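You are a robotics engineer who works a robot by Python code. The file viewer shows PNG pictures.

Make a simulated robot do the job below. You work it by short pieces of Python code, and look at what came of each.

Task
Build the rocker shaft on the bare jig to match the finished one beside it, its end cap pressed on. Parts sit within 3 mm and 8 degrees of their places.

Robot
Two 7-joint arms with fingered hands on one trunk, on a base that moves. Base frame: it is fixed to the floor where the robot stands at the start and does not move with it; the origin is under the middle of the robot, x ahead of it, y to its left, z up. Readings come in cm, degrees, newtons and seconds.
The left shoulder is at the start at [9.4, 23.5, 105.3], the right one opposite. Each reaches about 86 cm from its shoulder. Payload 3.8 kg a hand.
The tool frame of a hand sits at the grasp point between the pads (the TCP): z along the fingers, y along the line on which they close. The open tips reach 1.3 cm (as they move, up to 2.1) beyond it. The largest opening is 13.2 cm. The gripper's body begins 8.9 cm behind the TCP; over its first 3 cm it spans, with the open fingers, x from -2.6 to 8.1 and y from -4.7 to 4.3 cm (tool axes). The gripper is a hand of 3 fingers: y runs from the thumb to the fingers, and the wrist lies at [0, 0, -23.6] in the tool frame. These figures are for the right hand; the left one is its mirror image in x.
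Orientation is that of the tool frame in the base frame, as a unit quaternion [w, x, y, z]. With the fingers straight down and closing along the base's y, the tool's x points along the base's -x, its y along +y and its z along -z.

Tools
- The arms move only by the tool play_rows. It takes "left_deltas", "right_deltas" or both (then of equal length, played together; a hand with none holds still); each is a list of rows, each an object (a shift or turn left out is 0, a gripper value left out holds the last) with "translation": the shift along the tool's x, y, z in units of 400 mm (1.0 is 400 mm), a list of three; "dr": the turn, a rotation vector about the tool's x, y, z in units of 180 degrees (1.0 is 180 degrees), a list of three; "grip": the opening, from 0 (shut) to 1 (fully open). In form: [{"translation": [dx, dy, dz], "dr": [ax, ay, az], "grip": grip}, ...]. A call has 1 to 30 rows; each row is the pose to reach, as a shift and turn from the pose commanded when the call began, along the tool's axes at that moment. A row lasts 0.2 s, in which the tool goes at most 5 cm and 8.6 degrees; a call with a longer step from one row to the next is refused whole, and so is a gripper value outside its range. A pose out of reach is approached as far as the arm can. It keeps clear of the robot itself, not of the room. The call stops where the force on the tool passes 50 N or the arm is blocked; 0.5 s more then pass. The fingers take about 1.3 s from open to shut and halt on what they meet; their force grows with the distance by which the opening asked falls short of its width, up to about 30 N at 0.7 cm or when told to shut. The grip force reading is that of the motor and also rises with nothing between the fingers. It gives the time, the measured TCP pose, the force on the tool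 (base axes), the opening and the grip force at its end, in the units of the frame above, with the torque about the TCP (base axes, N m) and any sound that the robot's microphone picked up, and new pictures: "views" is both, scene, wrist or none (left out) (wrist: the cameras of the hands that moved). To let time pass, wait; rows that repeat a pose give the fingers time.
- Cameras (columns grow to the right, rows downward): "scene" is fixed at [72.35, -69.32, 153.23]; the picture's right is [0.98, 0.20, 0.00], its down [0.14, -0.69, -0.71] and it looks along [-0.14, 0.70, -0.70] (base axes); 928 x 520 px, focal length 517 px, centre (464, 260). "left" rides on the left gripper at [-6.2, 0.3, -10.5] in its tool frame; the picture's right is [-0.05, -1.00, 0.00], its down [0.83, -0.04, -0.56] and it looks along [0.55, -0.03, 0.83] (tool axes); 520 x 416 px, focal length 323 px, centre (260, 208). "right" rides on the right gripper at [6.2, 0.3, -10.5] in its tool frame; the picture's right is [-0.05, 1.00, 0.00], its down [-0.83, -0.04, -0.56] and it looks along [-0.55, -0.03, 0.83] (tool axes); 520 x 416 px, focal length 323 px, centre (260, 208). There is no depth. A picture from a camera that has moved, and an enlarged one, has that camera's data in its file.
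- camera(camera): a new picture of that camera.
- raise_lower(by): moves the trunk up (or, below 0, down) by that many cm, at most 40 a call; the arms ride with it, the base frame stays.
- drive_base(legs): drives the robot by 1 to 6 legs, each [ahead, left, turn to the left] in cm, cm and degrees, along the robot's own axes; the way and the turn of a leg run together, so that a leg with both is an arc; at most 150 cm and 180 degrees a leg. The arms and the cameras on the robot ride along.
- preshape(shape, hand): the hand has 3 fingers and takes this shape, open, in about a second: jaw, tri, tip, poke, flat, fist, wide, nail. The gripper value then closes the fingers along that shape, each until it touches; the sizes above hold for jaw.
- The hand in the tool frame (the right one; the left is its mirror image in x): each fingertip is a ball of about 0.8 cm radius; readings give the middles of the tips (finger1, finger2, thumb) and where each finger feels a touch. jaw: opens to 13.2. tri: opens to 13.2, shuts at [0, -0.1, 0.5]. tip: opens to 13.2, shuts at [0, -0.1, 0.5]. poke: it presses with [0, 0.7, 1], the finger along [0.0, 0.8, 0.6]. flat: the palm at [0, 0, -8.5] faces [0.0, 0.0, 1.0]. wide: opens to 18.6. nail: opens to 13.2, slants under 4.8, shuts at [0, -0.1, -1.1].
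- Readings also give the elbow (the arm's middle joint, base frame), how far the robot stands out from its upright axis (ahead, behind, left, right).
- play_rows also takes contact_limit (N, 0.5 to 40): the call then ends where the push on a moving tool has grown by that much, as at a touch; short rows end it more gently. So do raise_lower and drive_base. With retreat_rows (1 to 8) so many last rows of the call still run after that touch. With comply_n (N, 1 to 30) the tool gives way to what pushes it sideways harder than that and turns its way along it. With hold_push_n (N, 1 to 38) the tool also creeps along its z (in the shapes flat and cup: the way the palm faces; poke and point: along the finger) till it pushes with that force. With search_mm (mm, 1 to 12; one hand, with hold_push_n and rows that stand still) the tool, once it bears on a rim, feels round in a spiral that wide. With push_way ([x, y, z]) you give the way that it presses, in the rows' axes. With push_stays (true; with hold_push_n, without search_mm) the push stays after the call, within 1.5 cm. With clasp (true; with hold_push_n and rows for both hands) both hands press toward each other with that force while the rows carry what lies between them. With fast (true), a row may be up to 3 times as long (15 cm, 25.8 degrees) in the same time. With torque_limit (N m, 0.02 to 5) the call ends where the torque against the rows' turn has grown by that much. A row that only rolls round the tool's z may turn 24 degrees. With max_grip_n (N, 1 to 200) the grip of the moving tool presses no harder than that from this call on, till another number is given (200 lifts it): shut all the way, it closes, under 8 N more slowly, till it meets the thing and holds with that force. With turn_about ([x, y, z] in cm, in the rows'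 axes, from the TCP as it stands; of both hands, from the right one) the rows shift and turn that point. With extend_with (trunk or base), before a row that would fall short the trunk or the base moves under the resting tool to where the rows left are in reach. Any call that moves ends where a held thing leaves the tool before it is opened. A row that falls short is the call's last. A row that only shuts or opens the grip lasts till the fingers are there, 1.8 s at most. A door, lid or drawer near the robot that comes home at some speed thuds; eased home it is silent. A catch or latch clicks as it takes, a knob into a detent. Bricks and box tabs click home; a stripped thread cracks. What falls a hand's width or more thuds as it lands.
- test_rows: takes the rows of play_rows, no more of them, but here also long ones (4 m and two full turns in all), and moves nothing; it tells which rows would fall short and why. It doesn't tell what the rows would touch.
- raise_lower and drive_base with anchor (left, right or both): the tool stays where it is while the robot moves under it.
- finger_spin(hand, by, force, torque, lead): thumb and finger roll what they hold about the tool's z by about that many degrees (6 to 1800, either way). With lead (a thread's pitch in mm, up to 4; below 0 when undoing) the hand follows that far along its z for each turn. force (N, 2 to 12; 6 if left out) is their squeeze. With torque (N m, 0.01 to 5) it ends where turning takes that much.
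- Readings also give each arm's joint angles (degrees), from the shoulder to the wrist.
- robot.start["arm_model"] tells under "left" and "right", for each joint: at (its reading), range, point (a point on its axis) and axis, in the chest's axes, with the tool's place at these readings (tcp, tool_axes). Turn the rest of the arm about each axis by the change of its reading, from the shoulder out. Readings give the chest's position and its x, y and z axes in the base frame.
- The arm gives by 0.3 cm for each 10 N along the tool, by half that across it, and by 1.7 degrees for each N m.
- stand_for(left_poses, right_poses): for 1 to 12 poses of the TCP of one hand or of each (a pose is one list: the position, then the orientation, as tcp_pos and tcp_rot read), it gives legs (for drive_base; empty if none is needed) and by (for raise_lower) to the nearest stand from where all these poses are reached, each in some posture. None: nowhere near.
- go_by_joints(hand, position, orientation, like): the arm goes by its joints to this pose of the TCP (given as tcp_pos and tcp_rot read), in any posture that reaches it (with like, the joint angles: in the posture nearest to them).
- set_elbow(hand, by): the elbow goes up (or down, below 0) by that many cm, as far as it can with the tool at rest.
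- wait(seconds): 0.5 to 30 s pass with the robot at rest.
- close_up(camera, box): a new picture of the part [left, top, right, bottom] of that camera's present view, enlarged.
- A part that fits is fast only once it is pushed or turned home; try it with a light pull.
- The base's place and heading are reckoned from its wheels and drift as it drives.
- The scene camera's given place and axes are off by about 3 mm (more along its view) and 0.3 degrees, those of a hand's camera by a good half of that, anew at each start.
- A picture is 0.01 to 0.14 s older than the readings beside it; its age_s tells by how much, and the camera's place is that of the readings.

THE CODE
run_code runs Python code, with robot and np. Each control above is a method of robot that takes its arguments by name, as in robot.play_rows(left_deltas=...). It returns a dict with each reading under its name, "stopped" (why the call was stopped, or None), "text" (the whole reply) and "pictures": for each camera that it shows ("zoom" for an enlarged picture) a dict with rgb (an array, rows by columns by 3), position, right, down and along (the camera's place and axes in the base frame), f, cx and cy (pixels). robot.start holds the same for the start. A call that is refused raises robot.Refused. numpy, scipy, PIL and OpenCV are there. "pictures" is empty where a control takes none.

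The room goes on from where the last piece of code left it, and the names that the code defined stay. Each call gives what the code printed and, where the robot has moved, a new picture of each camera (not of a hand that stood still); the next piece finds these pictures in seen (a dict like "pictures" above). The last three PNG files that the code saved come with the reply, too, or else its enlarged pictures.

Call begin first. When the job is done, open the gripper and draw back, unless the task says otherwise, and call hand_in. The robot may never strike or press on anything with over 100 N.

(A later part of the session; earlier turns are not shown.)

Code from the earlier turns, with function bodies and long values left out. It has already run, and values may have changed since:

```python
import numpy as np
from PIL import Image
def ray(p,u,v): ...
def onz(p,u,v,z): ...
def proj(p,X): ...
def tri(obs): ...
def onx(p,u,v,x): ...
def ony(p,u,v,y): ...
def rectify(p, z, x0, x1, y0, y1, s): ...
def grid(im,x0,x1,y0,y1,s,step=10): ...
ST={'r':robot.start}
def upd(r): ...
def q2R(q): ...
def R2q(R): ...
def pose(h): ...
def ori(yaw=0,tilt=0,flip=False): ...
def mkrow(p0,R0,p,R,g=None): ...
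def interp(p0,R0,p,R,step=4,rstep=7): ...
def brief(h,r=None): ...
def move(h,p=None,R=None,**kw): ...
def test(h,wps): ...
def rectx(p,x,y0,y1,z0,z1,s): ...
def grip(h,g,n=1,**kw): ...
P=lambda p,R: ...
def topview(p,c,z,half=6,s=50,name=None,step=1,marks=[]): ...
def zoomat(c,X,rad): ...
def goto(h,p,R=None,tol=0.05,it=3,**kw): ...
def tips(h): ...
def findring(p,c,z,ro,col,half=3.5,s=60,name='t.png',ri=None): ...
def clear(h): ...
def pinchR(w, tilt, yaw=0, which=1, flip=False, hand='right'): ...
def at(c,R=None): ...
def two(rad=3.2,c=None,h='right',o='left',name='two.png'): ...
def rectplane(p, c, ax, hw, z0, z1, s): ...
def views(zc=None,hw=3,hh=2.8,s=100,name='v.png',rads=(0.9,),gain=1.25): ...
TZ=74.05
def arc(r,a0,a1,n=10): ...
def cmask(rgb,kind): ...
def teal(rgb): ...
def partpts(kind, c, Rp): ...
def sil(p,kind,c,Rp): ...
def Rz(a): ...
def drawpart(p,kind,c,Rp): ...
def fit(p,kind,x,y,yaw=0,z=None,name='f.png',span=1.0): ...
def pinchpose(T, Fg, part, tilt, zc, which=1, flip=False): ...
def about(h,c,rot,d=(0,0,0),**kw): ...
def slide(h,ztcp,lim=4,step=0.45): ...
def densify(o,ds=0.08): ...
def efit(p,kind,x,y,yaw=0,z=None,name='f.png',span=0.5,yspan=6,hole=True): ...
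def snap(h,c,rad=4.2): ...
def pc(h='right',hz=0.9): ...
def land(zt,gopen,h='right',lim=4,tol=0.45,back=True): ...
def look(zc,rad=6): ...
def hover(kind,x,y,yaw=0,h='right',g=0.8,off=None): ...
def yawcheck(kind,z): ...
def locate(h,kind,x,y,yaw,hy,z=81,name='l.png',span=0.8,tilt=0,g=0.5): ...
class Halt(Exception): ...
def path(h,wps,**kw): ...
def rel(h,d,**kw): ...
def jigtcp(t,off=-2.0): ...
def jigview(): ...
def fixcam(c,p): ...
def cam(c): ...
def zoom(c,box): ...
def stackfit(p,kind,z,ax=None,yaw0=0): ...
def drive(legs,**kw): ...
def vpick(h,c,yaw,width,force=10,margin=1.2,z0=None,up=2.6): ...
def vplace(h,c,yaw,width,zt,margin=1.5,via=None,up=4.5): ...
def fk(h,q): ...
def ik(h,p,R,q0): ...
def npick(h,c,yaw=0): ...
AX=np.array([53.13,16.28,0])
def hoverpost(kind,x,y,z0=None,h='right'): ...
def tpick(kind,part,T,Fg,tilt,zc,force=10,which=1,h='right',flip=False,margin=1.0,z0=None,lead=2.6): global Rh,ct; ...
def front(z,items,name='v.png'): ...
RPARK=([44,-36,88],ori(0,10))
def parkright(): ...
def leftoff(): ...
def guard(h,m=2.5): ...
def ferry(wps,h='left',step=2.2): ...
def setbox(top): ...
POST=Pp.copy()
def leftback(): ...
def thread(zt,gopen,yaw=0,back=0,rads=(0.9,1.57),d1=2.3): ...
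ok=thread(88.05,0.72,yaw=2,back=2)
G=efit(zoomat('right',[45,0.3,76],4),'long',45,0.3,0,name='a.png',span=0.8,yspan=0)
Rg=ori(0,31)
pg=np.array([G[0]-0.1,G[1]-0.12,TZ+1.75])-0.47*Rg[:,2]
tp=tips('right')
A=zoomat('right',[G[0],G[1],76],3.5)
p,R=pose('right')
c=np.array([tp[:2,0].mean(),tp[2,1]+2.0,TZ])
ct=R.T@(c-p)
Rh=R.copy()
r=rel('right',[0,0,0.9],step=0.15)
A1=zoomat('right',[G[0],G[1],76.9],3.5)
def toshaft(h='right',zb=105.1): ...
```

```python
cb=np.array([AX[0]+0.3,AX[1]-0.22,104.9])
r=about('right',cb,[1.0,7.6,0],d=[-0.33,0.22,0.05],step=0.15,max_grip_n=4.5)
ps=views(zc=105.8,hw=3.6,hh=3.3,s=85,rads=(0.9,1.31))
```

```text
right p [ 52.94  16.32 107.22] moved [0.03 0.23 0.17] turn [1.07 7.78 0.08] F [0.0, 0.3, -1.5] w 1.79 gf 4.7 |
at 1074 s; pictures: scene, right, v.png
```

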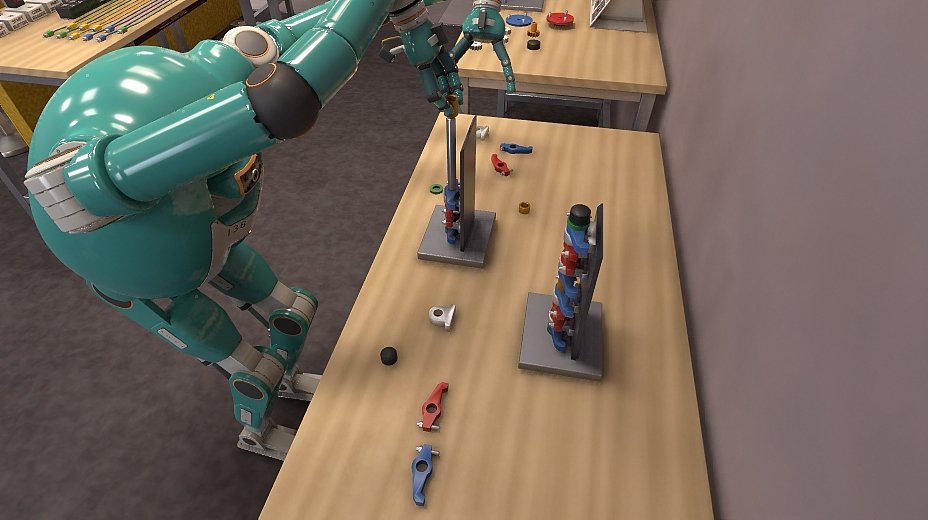

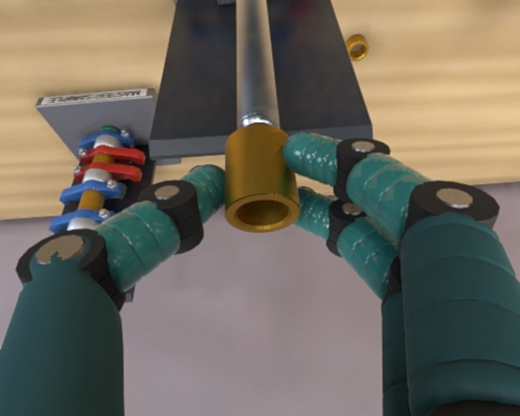

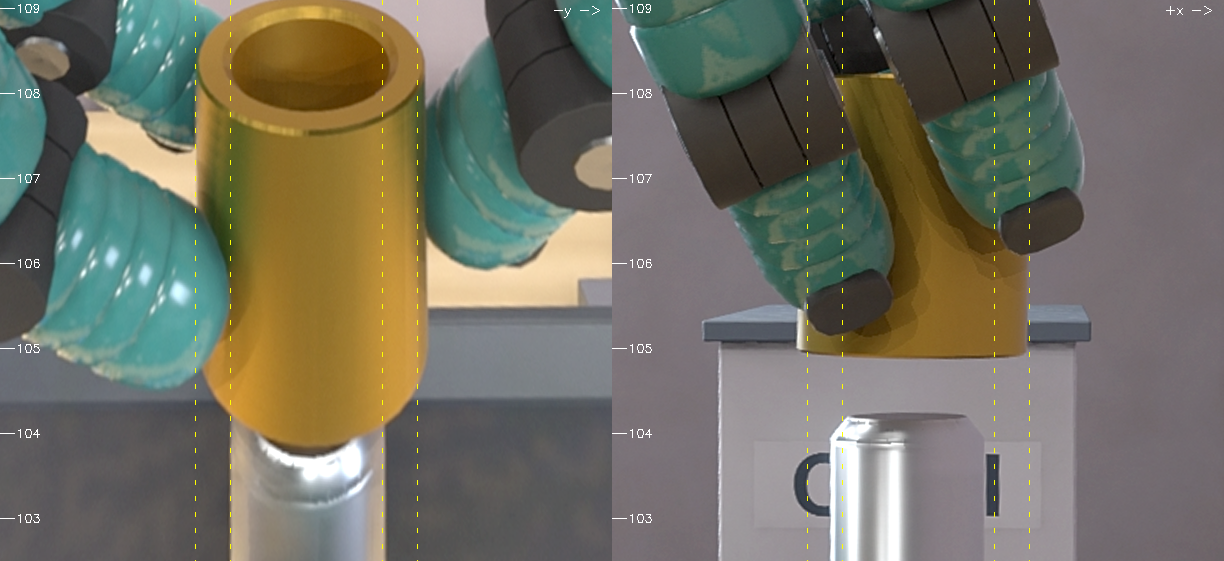

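```python
r=rel('right',[0,0,-4.2],step=0.17,pre=[-0.05,0.07,0],contact_limit=3.5)
if not r['stopped']:
    p,R=pose('right'); tp=tips('right'); cc=np.array([tp[:2,0].mean(),p[1],tp[:,2].mean()])
    for i in range(3): r=about('right',cc,[0,-2.2,0],step=0.03,contact_limit=4)
    r=rel('right',[0,0,-4],step=0.25,contact_limit=4)
brief('right')
L=zoomat('left',[AX[0]-2,AX[1],103],7); Image.fromarray(np.hstack([cam('right')['rgb'][::-1,::-1],L['rgb'][::-1,::-1]])).save('v.png')
```

```text
right p [ 52.85  16.18 102.9 ] moved [-0.09 -0.14 -4.32] turn [0. 0. 0.] F [-0.9, -0.2, -1.1] w 1.79 gf 4.5 | 
right p [ 52.82  16.21 102.9 ] moved [-0.03  0.03  0.  ] turn [-0.36 -2.36  0.01] F [-2.1, 1.8, -0.7] w 1.79 gf 4.6 | 
right p [ 52.8   16.2  103.01] moved [-0.02 -0.01  0.11] turn [-0.03 -2.    0.09] F [-0.7, 0.2, -0.7] w 1.79 gf 4.2 | 
right p [ 52.79  16.22 102.97] moved [-0.01  0.02 -0.04] turn [ 0.03 -2.72 -0.13] F [-1.6, -1.0, 0.0] w 1.79 gf 4.4 | 
right p [52.68 16.27 99.09] moved [-0.11  0.05 -3.88] turn [0.11 0.03 0.03] F [0.7, -0.2, 0.4] w 1.79 gf 4.3 | 
right p [52.68 16.27 99.09] z [ 0.51  0.02 -0.86] y [0.   1.   0.02] F [0.7, -0.2, 0.4] w 1.79 gf 4.3 J [132.0, 19.9, -72.7, 82.6, 73.2, -93.7, 0.6] el [38.9, -13.9, 116.78] stop None
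at 1086 s; pictures: scene, right, v.png
```

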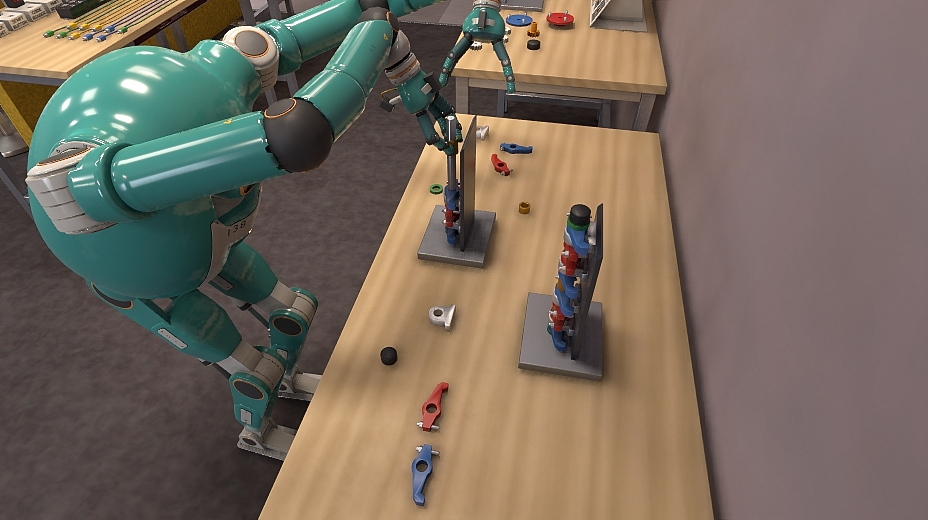

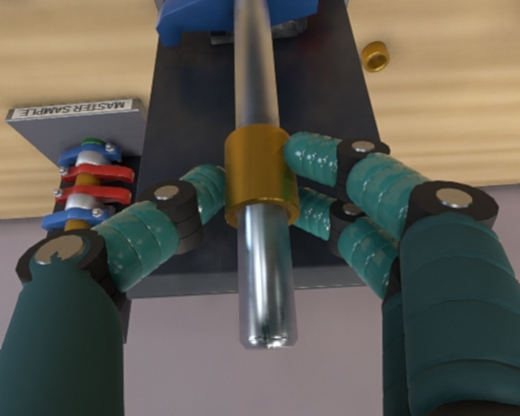

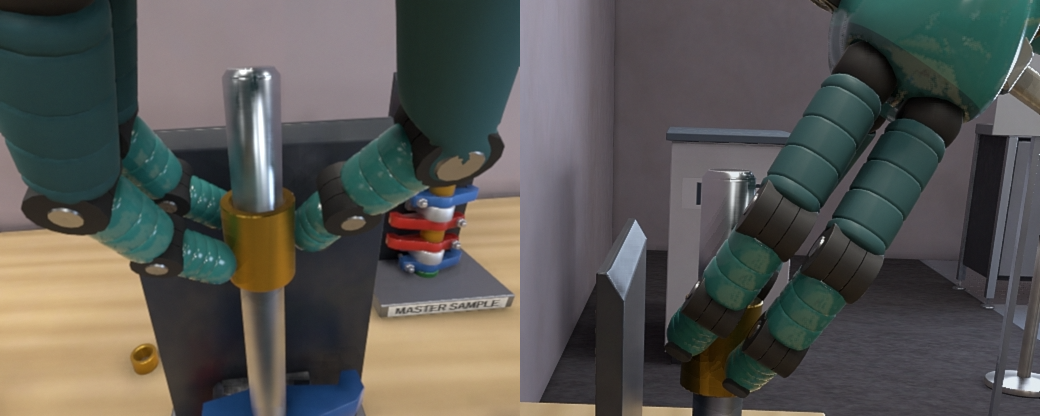

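```python
import inspect
print(pose('right'),pose('left'))
```

```text
(array([52.68, 16.27, 99.09]), array([[-0.86,  0.  ,  0.51],
       [ 0.01,  1.  ,  0.02],
       [-0.51,  0.02, -0.86]])) (array([ 54.03,  35.86, 101.84]), array([[-0.  , -1.  , -0.  ],
       [-0.79,  0.01, -0.61],
       [ 0.61,  0.  , -0.79]]))
at 1086 s; pictures: none, as the robot has not moved
```

```python
print(pc(hz=0))
look(98)
```

```text
[52.91 16.48 97.01]
at 1086 s; pictures: v.png
```

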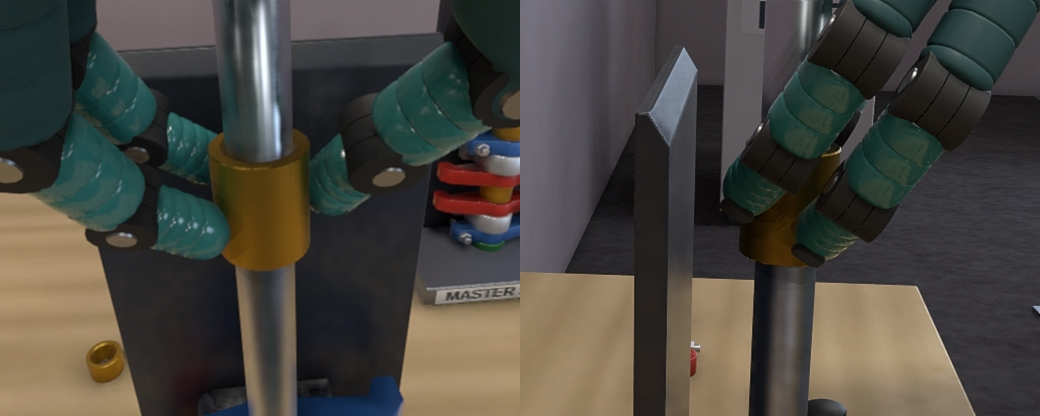

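```python
print(tips('right'))
ok=land(90.1,0.30); print(ok); brief('right')
if ok: front(88,[('long',88.0),('blue',86.6)])
else: look(90)
```

```text
[[52.04 18.11 98.03]
 [54.03 17.94 99.22]
 [52.82 14.43 98.69]]
right p [52.86 16.31 90.95] moved [ 0.18  0.04 -8.14] turn [-0.11  0.   -0.03] F [-0.1, -0.4, -0.2] w 1.79 gf 4.3 | 
right p [52.79 16.2  90.21] moved [-0.07 -0.11 -0.74] turn [0.22 0.11 0.06] F [0.7, 0.2, 1.1] w 1.79 gf 4.4 | stopped in row 10 (right hand): the force on the tool changed by as mu
[[52.15 18.04 89.15]
 [54.14 17.87 90.34]
 [52.94 14.36 89.8 ]] [[0.87, 1.4, 0.76], [-0.89, 1.19, 0.41], [0.04, -1.17, 0.46]]
None
right p [51.25 16.17 91.61] moved [-1.52 -0.06  1.62] turn [0. 0. 0.] F [0.2, 0.4, -0.2] w 3.89 gf 0.1 | 
right p [45.06 16.19 95.56] moved [-6.19  0.02  3.95] turn [0. 0. 0.] F [-0.5, -0.6, 0.1] w 3.89 gf 0.1 | 
True
right p [45.06 16.19 95.56] z [ 0.51  0.01 -0.86] y [0.   1.   0.02] F [-0.5, -0.6, 0.1] w 3.89 gf 0.1 J [131.2, 19.0, -73.9, 97.5, 73.4, -97.1, 15.9] el [39.19, -13.26, 115.72] stop None
long bottom [53.14 16.25 88.35] yaw -0.7
blue bottom [53.12 16.23 86.97] yaw 1.2
at 1098 s; pictures: scene, right, v.png
```

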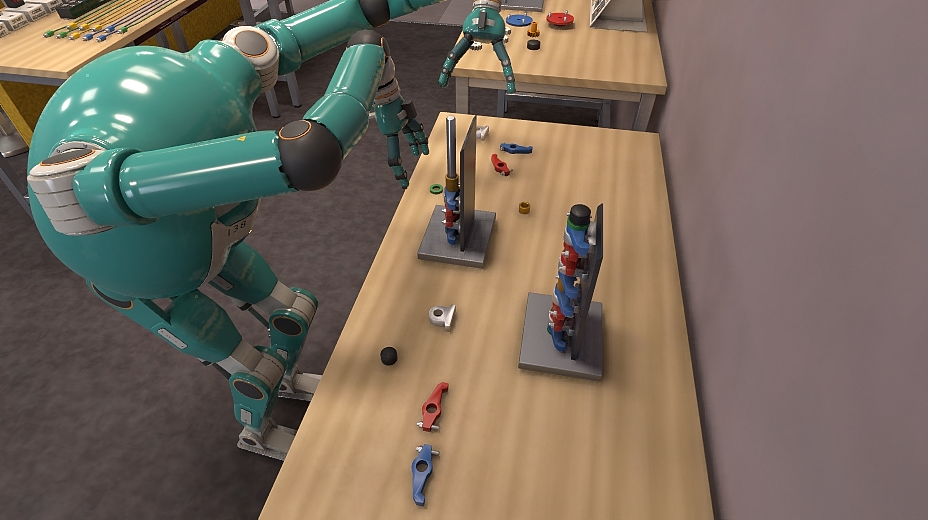

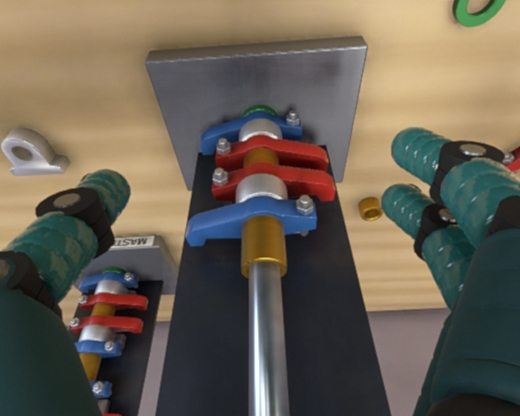

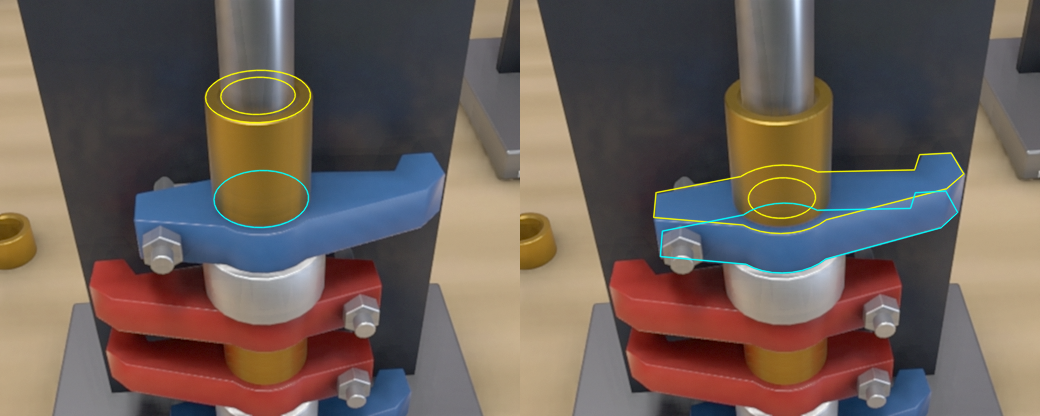

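```python
setbox(91.3)
print(RPARK, POST)
parkright(); brief('right'); clear('right')
for hy in (90,-90):
    print(hy); test('right',[([58,-36.8,81],ori(hy,0)),([60,-36.8,75.4],ori(hy,0)),([60,-36.8,80],ori(hy,0)),([55.2,-7,80],ori(hy,0)),([55.2,-7,77.2],ori(hy,0))])
```

```text
([44, -36, 88], array([[-0.98, -0.  ,  0.17],
       [ 0.  ,  1.  ,  0.  ],
       [-0.17,  0.  , -0.98]])) [55.42 -6.97 -1.44]
right p [ 44.14 -36.03  87.93] z [ 0.17 -0.   -0.99] y [-0.  1. -0.] F [0.3, 0.3, 0.3] w 5.33 gf 0.0 J [89.3, 107.8, -62.5, 123.2, 95.8, -73.0, -49.2] el [15.46, -52.65, 115.24] stop None
  clear {'master': (35.1, 'hand'), 'shaft': (47.5, 'hand'), 'plate': (43.2, 'hand'), 'stack': (43.6, 'hand')}
90
-90
at 1101 s; pictures: scene, right
```

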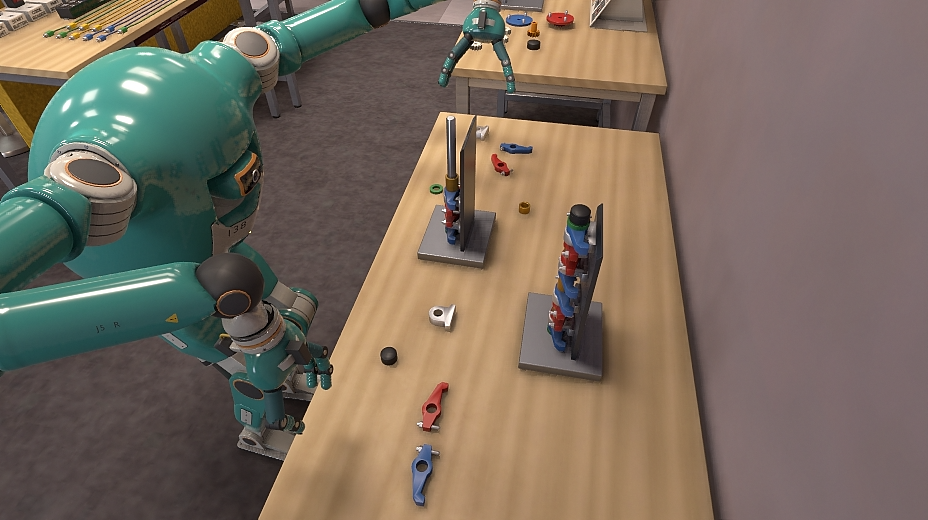

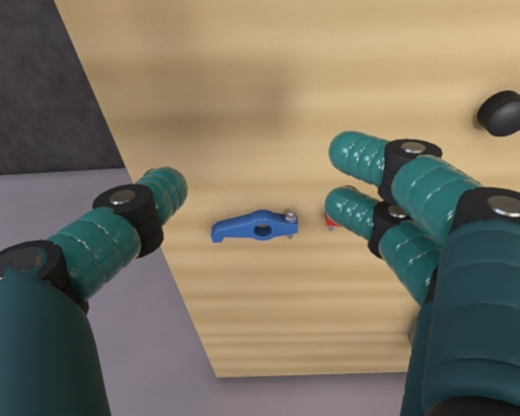

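```python
for hy in (90,-90):
    print(hy, test('right',[([52,-36.8,84],ori(hy/2,0)),([58,-36.8,81],ori(hy,0)),([60,-36.8,75.4],ori(hy,0)),([60,-36.8,80],ori(hy,0)),([55.2,-7,80],ori(hy,0)),([55.2,-7,77.2],ori(hy,0))]))
print(robot.start['arm_model']['right'])
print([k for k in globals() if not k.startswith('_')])
```

```text
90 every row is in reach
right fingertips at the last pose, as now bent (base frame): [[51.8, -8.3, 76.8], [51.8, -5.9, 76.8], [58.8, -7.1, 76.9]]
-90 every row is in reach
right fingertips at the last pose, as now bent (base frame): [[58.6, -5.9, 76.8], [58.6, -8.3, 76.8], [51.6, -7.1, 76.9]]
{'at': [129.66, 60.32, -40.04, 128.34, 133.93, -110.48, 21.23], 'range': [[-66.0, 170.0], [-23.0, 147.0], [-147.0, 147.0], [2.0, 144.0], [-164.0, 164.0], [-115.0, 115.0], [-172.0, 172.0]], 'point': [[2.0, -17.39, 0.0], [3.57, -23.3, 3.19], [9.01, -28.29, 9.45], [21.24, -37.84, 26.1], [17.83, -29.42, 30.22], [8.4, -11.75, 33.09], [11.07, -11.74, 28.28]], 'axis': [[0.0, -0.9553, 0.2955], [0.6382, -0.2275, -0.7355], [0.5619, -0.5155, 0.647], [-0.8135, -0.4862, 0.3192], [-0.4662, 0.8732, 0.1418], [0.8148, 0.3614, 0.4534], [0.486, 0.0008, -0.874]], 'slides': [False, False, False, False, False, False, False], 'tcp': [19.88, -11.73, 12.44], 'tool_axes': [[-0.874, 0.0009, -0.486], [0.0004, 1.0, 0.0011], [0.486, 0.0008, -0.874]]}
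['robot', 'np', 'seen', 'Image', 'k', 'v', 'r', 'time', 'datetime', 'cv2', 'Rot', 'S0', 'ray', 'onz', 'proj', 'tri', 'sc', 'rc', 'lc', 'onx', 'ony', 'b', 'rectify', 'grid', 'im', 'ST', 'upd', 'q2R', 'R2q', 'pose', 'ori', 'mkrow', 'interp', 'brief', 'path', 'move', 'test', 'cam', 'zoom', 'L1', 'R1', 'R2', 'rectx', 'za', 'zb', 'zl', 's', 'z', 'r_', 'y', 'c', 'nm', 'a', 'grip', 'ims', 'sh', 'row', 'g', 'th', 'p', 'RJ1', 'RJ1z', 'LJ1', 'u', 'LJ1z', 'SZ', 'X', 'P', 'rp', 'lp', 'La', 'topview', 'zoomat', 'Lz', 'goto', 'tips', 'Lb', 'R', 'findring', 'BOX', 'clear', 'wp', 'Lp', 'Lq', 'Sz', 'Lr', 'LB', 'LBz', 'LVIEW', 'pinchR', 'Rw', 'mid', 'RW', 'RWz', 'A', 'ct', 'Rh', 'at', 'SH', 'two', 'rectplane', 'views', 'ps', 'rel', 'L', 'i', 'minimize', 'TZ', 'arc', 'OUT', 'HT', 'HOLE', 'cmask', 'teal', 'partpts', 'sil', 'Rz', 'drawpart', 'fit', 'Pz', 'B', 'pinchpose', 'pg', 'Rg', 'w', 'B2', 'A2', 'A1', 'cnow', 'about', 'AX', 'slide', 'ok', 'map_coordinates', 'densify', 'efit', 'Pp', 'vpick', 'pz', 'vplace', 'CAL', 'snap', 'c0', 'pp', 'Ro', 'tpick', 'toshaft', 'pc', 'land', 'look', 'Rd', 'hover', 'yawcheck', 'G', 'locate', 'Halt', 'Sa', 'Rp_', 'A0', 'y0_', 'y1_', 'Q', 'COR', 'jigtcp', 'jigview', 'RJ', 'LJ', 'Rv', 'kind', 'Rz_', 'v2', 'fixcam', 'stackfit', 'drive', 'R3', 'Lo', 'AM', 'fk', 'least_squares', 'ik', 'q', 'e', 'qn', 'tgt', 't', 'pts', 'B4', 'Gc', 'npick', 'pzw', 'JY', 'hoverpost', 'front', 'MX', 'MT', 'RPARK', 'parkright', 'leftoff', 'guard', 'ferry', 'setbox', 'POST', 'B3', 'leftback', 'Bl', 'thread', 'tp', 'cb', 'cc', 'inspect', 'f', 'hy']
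at 1101 s; pictures: scene
```

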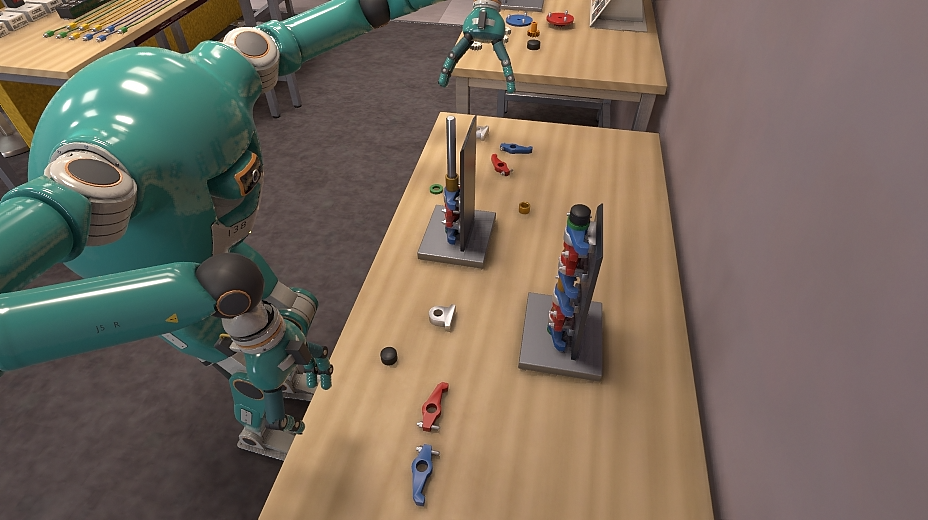

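```python
path('right',[([52,-36.8,85],ori(45,0))],quiet=True)
B2=locate('right','blue',60,-36.8,0,90); print(B2); brief('right')
```

```text
clear {'master': (24.2, 'fore'), 'shaft': (48.9, 'fore'), 'plate': (43.3, 'fore'), 'stack': (44.8, 'hand')}
fit blue [ 60.14 -36.22  -0.81] cover 0.97
efit blue [ 60.15 -36.24  -0.56] score 0.97
[ 60.15 -36.24  -0.56]
right p [ 59.97 -38.2   80.88] z [ 0.  0. -1.] y [-1. -0. -0.] F [0.3, -0.2, 0.4] w 6.53 gf 0.1 J [95.8, 74.2, -68.8, 71.6, 92.9, -84.4, -160.5] el [30.92, -45.54, 107.0] stop None
at 1106 s; pictures: scene, right, l.png
```

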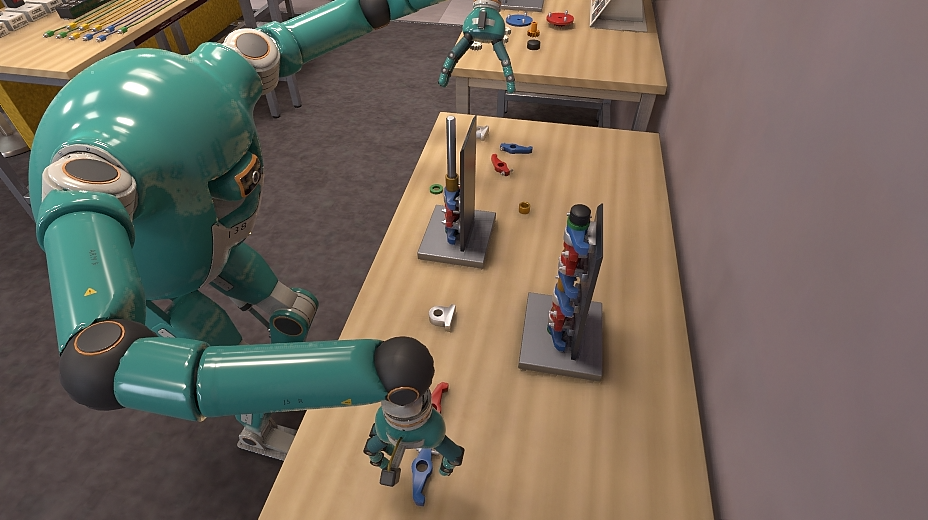

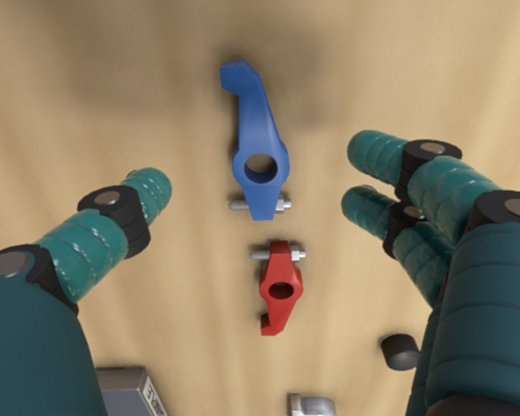

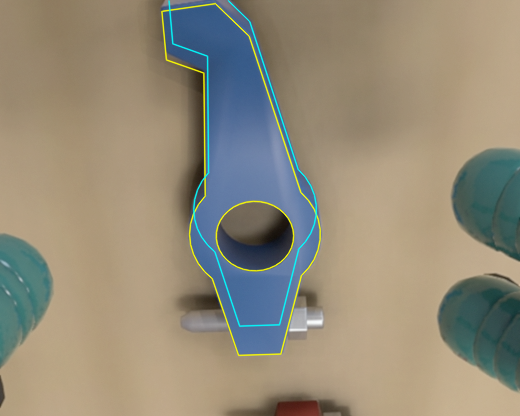

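```python
pz=vpick('right',B2[:2],90+B2[2],3.0,force=10)
print(pz)
move('right',[POST[0]-0.2,POST[1]-3,81],ori(90,0),step=2.2,quiet=True); brief('right'); clear('right')
Pz=zoomat('right',[POST[0],POST[1],75.8],5)
```

```text
right p [ 60.16 -36.03  76.5 ] z [-0.01  0.   -1.  ] y [-1.    0.01  0.01] F [-0.3, 0.4, -0.1] w 4.1 gf 0.1 J [93.4, 70.5, -71.3, 71.2, 91.7, -80.0, -157.5] el [31.76, -44.29, 105.44] stop None
right p [ 60.15 -36.22  75.44] moved [-0.01 -0.19 -1.06] turn [0. 0. 0.] F [-1.1, -0.7, 0.4] w 4.24 gf 0.0 | stopped in row 13 (right hand): the force on the tool changed by as mu
w 2.36 gf 6.8 [[1.02, 1.6, 0.59], [-0.7, 1.54, 0.47], [0.1, -1.33, 0.39]]
lifted w 2.49 [[1.04, 1.58, 0.55], [-0.7, 1.42, 0.55], [0.11, -1.4, 0.45]]
[ 60.15 -36.23  75.45]
right p [55.34 -9.72 81.04] z [ 0.  0. -1.] y [-1.  0. -0.] F [0.5, 0.2, -1.7] w 2.49 gf 10.1 J [103.4, 50.9, -70.7, 89.9, 86.4, -88.3, -118.4] el [38.51, -34.32, 105.72] stop None
  clear {'master': (15.0, 'fore'), 'shaft': (20.1, 'fore'), 'plate': (14.8, 'fore'), 'stack': (16.0, 'hand')}
at 1121 s; pictures: scene, right, 1227_zoom.png
```

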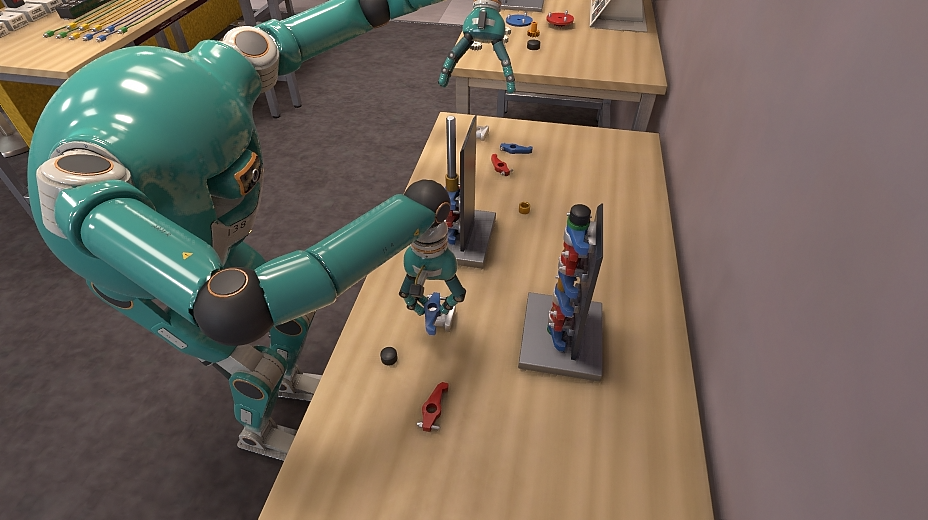

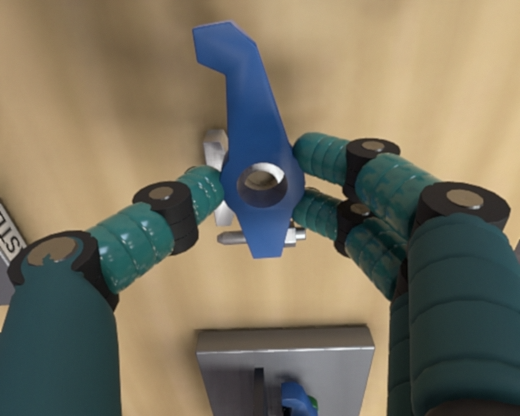

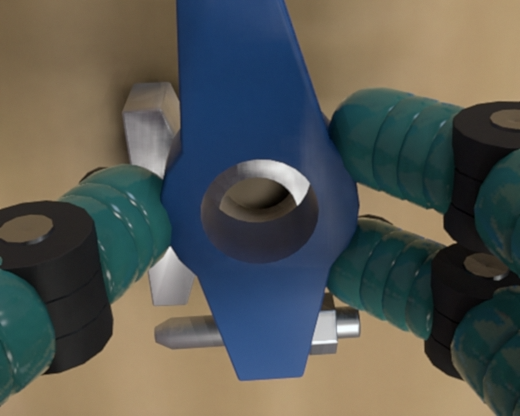

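```python
vplace('right',[POST[0]+0.0,POST[1]+0.1],90,3.0,pz[2]+1.8,margin=1.2)
path('right',[([54,-9,84],ori(45,5))],quiet=True)
Bl=hoverpost('blue',POST[0]-0.15,POST[1]); print(Bl); brief('right')
```

```text
right p [55.36 -6.85 78.05] z [-0.  0. -1.] y [-1. -0.  0.] F [-0.2, 0.0, -0.6] w 2.51 gf 9.9 J [103.6, 45.7, -73.4, 86.2, 85.2, -85.9, -116.9] el [39.46, -31.68, 104.31] stop None
right p [55.42 -6.74 77.25] moved [ 0.06  0.11 -0.8 ] turn [ 0.   -0.16 -0.  ] F [-0.8, -0.1, 0.0] w 2.54 gf 10.1 | stopped in row 11 (right hand): the force on the tool changed by as mu
fit blue [55.43 -7.15  0.42] cover 0.92
efit blue [55.4  -7.15  0.7 ] score 0.87
[55.4  -7.15  0.7 ]
right p [53.38 -7.91 82.22] z [ 0.17  0.   -0.98] y [-0.  1.  0.] F [0.7, 0.0, 0.6] w 10.52 gf 0.1 J [103.3, 53.1, -68.9, 104.2, 77.5, -87.7, -16.5] el [38.02, -35.46, 105.38] stop None
at 1132 s; pictures: scene, right, a.png
```

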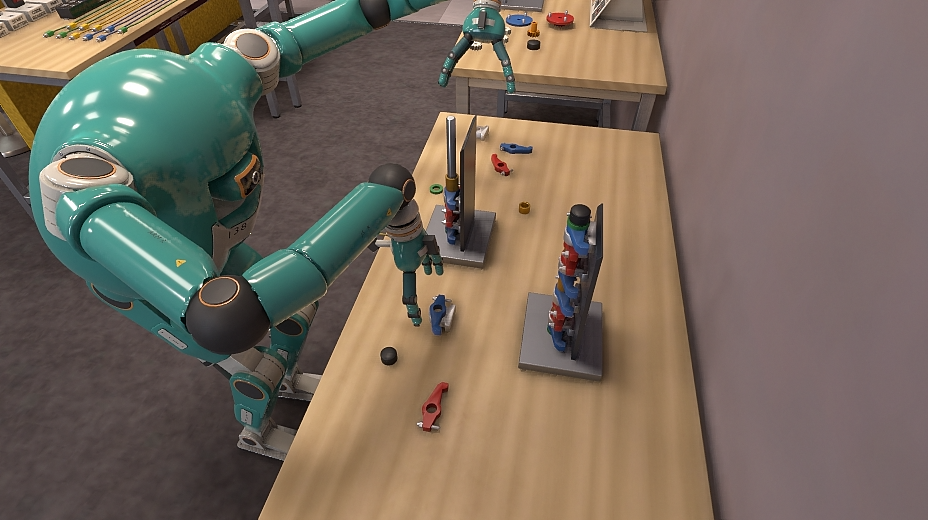

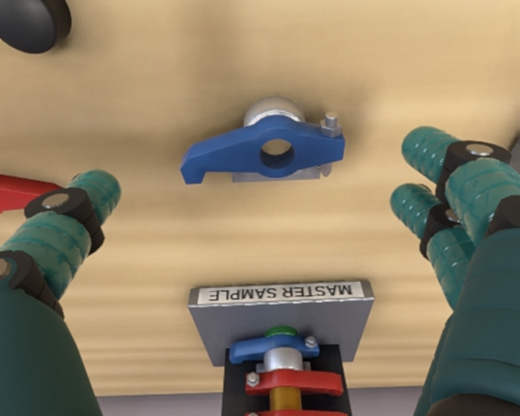

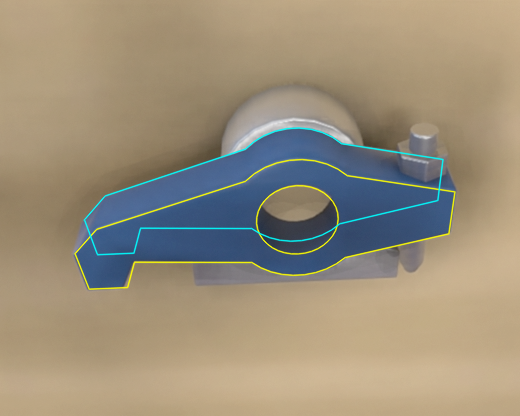

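```python
tpick('blue',Bl,(0.98,-6.05),(-0.1,4.3),50,0.65,force=11,lead=2.2,z0=TZ+1.8)
```

```text
right p [55.98 -8.02 78.48] z [ 0.76  0.09 -0.64] y [-0.04  1.    0.09] F [0.6, -0.1, -0.7] w 9.68 gf 0.1 J [89.1, 56.2, -79.2, 124.0, 18.1, -78.4, 9.4] el [34.97, -39.6, 99.63] stop None
right p [55.79 -7.93 77.39] moved [-0.19  0.09 -1.09] turn [0. 0. 0.] F [-0.1, 0.1, 0.1] w 9.68 gf 0.1 | 
[[ 55.2   -2.15  76.59]
 [ 56.67  -2.24  78.47]
 [ 56.42 -13.65  76.56]] None
w 7.27 gf 10.8 [[1.08, 4.74, 0.43], None, [0.08, -4.1, 0.41]]
[[ 55.18  -2.64  76.57]
 [ 56.8   -4.57  78.3 ]
 [ 56.34 -12.52  76.71]]
right p [55.95 -8.09 78.08] moved [ 0.15 -0.15  0.69] turn [0. 0. 0.] F [0.0, -0.2, -0.8] w 7.27 gf 10.9 | 
[[1.06, 4.74, 0.48], None, [0.13, -4.15, 0.48]]
[[1.07, 4.7, 0.49], None, [0.13, -4.12, 0.33]]
at 1144 s; pictures: scene, right, pk.png
```

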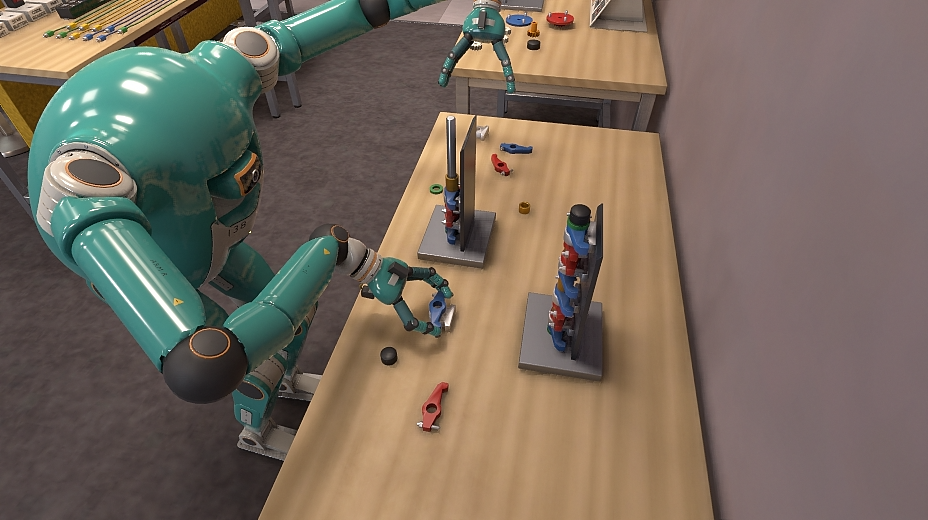

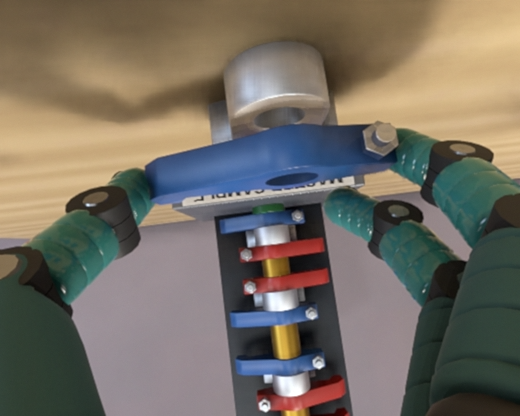

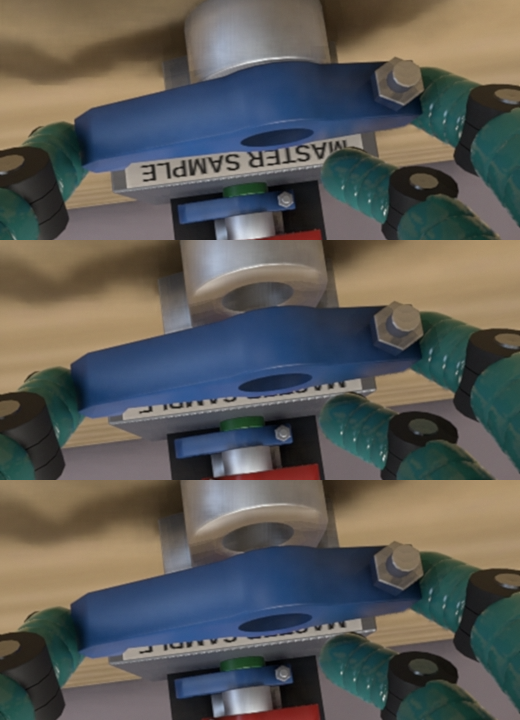

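```python
toshaft()
about('right',pc(),[0,1.3,0],d=[0.17,0.07,0],step=0.1)
ps=views(zc=105,hw=3.6,hh=3,s=85,rads=(0.9,1.57)); print(pc(hz=0))
```

```text
right p [ 53.63  15.26 106.63] z [ 0.76  0.08 -0.64] y [-0.03  1.    0.09] F [-0.1, -0.3, -1.6] w 7.25 gf 10.7 J [132.3, 24.1, -66.8, 96.0, 55.6, -99.9, 5.3] el [39.25, -15.99, 117.56] stop None
[[1.11, 4.74, 0.53], None, [0.09, -4.11, 0.44]]
right p [ 53.79  15.13 106.44] moved [ 0.16 -0.13 -0.19] turn [ 0.13  1.24 -0.  ] F [-0.3, 0.5, -0.9] w 7.25 gf 10.8 | 
[ 53.37  16.37 104.91]
at 1155 s; pictures: scene, right, v.png
```

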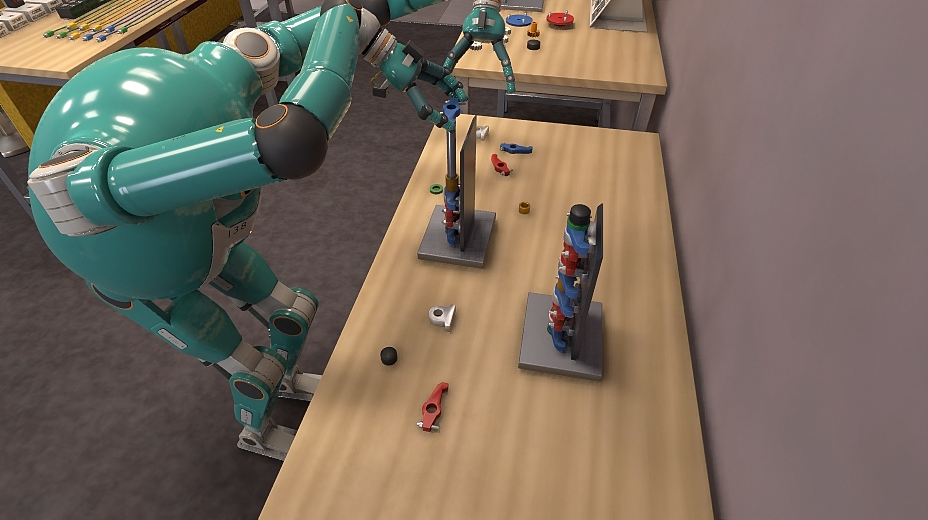

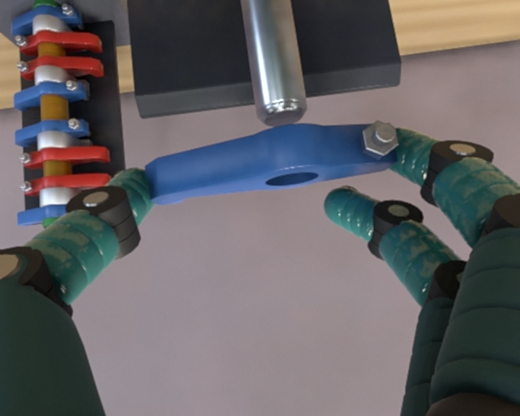

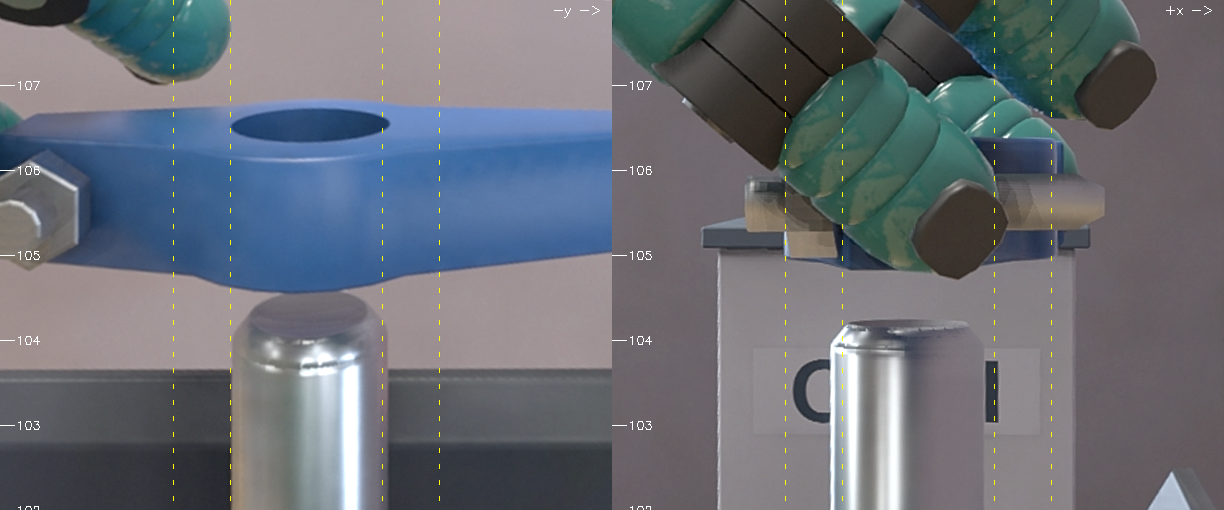

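```python
rel('right',[-0.13,0,0],step=0.1)
ps=views(zc=105,hw=3.6,hh=3,s=85,rads=(0.9,1.57)); print(pc(hz=0))
```

```text
right p [ 53.54  15.16 106.55] moved [-0.25  0.03  0.11] turn [ 0.1  -0.    0.05] F [0.0, 0.5, -0.1] w 7.25 gf 10.7 | 
[ 53.12  16.4  105.02]
at 1156 s; pictures: scene, v.png
```

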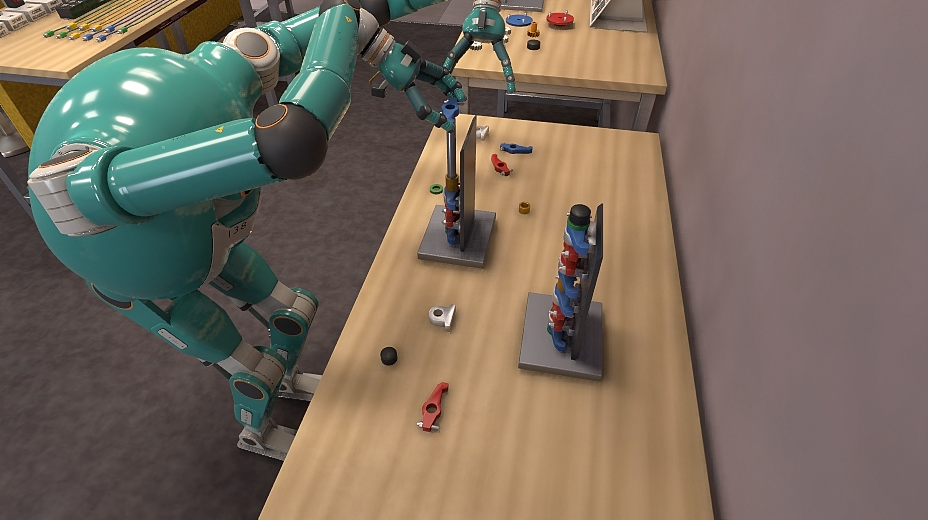

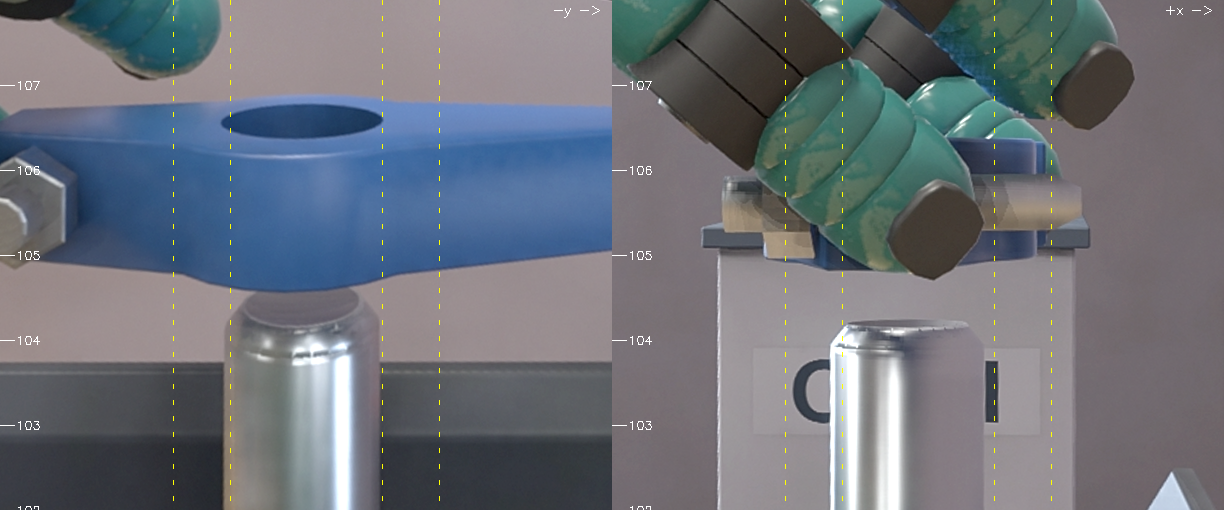

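```python
rel('right',[0.05,0,0],step=0.1)
ok=thread(92.7,0.72,yaw=2,back=2); print(ok)
if ok: front(91.5,[('blue',91.4),('long',88.2)])
else: look(pc()[2])
```

```text
right p [ 53.62  15.13 106.53] moved [ 0.08 -0.03 -0.02] turn [-0.06  0.01 -0.15] F [0.3, 0.4, -1.3] w 7.25 gf 11.2 | 
right p [ 53.59  15.27 104.27] moved [-0.03  0.14 -2.26] turn [ 0.06 -0.16  0.15] F [0.0, -0.2, -0.3] w 7.27 gf 11.0 | 
right p [ 53.59  15.29 104.24] moved [ 0.    0.02 -0.03] turn [-0.04  0.17  1.75] F [-0.1, 1.1, -0.6] w 7.27 gf 10.8 | 
right p [ 53.54  15.27 100.28] moved [-0.05 -0.02 -3.96] turn [ 0.01 -0.15 -0.01] F [1.5, 0.2, -0.3] w 7.26 gf 10.9 | 
[[1.13, 4.71, 0.54], None, [0.12, -4.05, 0.45]]
right p [53.59 15.17 93.71] moved [ 0.05 -0.1  -6.57] turn [0.05 0.04 0.15] F [0.1, -1.0, -0.7] w 7.26 gf 10.7 | 
right p [53.54 15.23 93.64] moved [-0.05  0.06 -0.07] turn [-0.02 -0.02 -1.9 ] F [-0.3, -1.0, -0.4] w 7.28 gf 11.2 | 
right p [53.61 15.16 92.71] moved [ 0.07 -0.07 -0.93] turn [0. 0. 0.] F [-0.4, 0.9, 2.3] w 7.27 gf 10.7 | stopped in row 12 (right hand): the force on the tool changed by as mu
[[53.02 20.47 91.92]
 [54.66 18.52 93.62]
 [54.09 10.58 92.  ]] [[1.08, 4.68, 0.49], None, [0.12, -4.1, 0.34]]
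None
right p [52.1  15.26 94.17] moved [-1.53  0.1   1.5 ] turn [0. 0. 0.] F [-0.3, -0.3, 0.3] w 9.49 gf 0.1 | 
right p [46.09 15.11 98.11] moved [-6.01 -0.15  3.94] turn [ 0.01 -0.05 -0.  ] F [0.2, 0.8, 1.0] w 9.49 gf 0.1 | 
True
blue bottom [53.12 16.34 91.43] yaw -0.1
long bottom [53.14 16.38 86.61] yaw 8.4
at 1178 s; pictures: scene, right, v0.png, v.png
```

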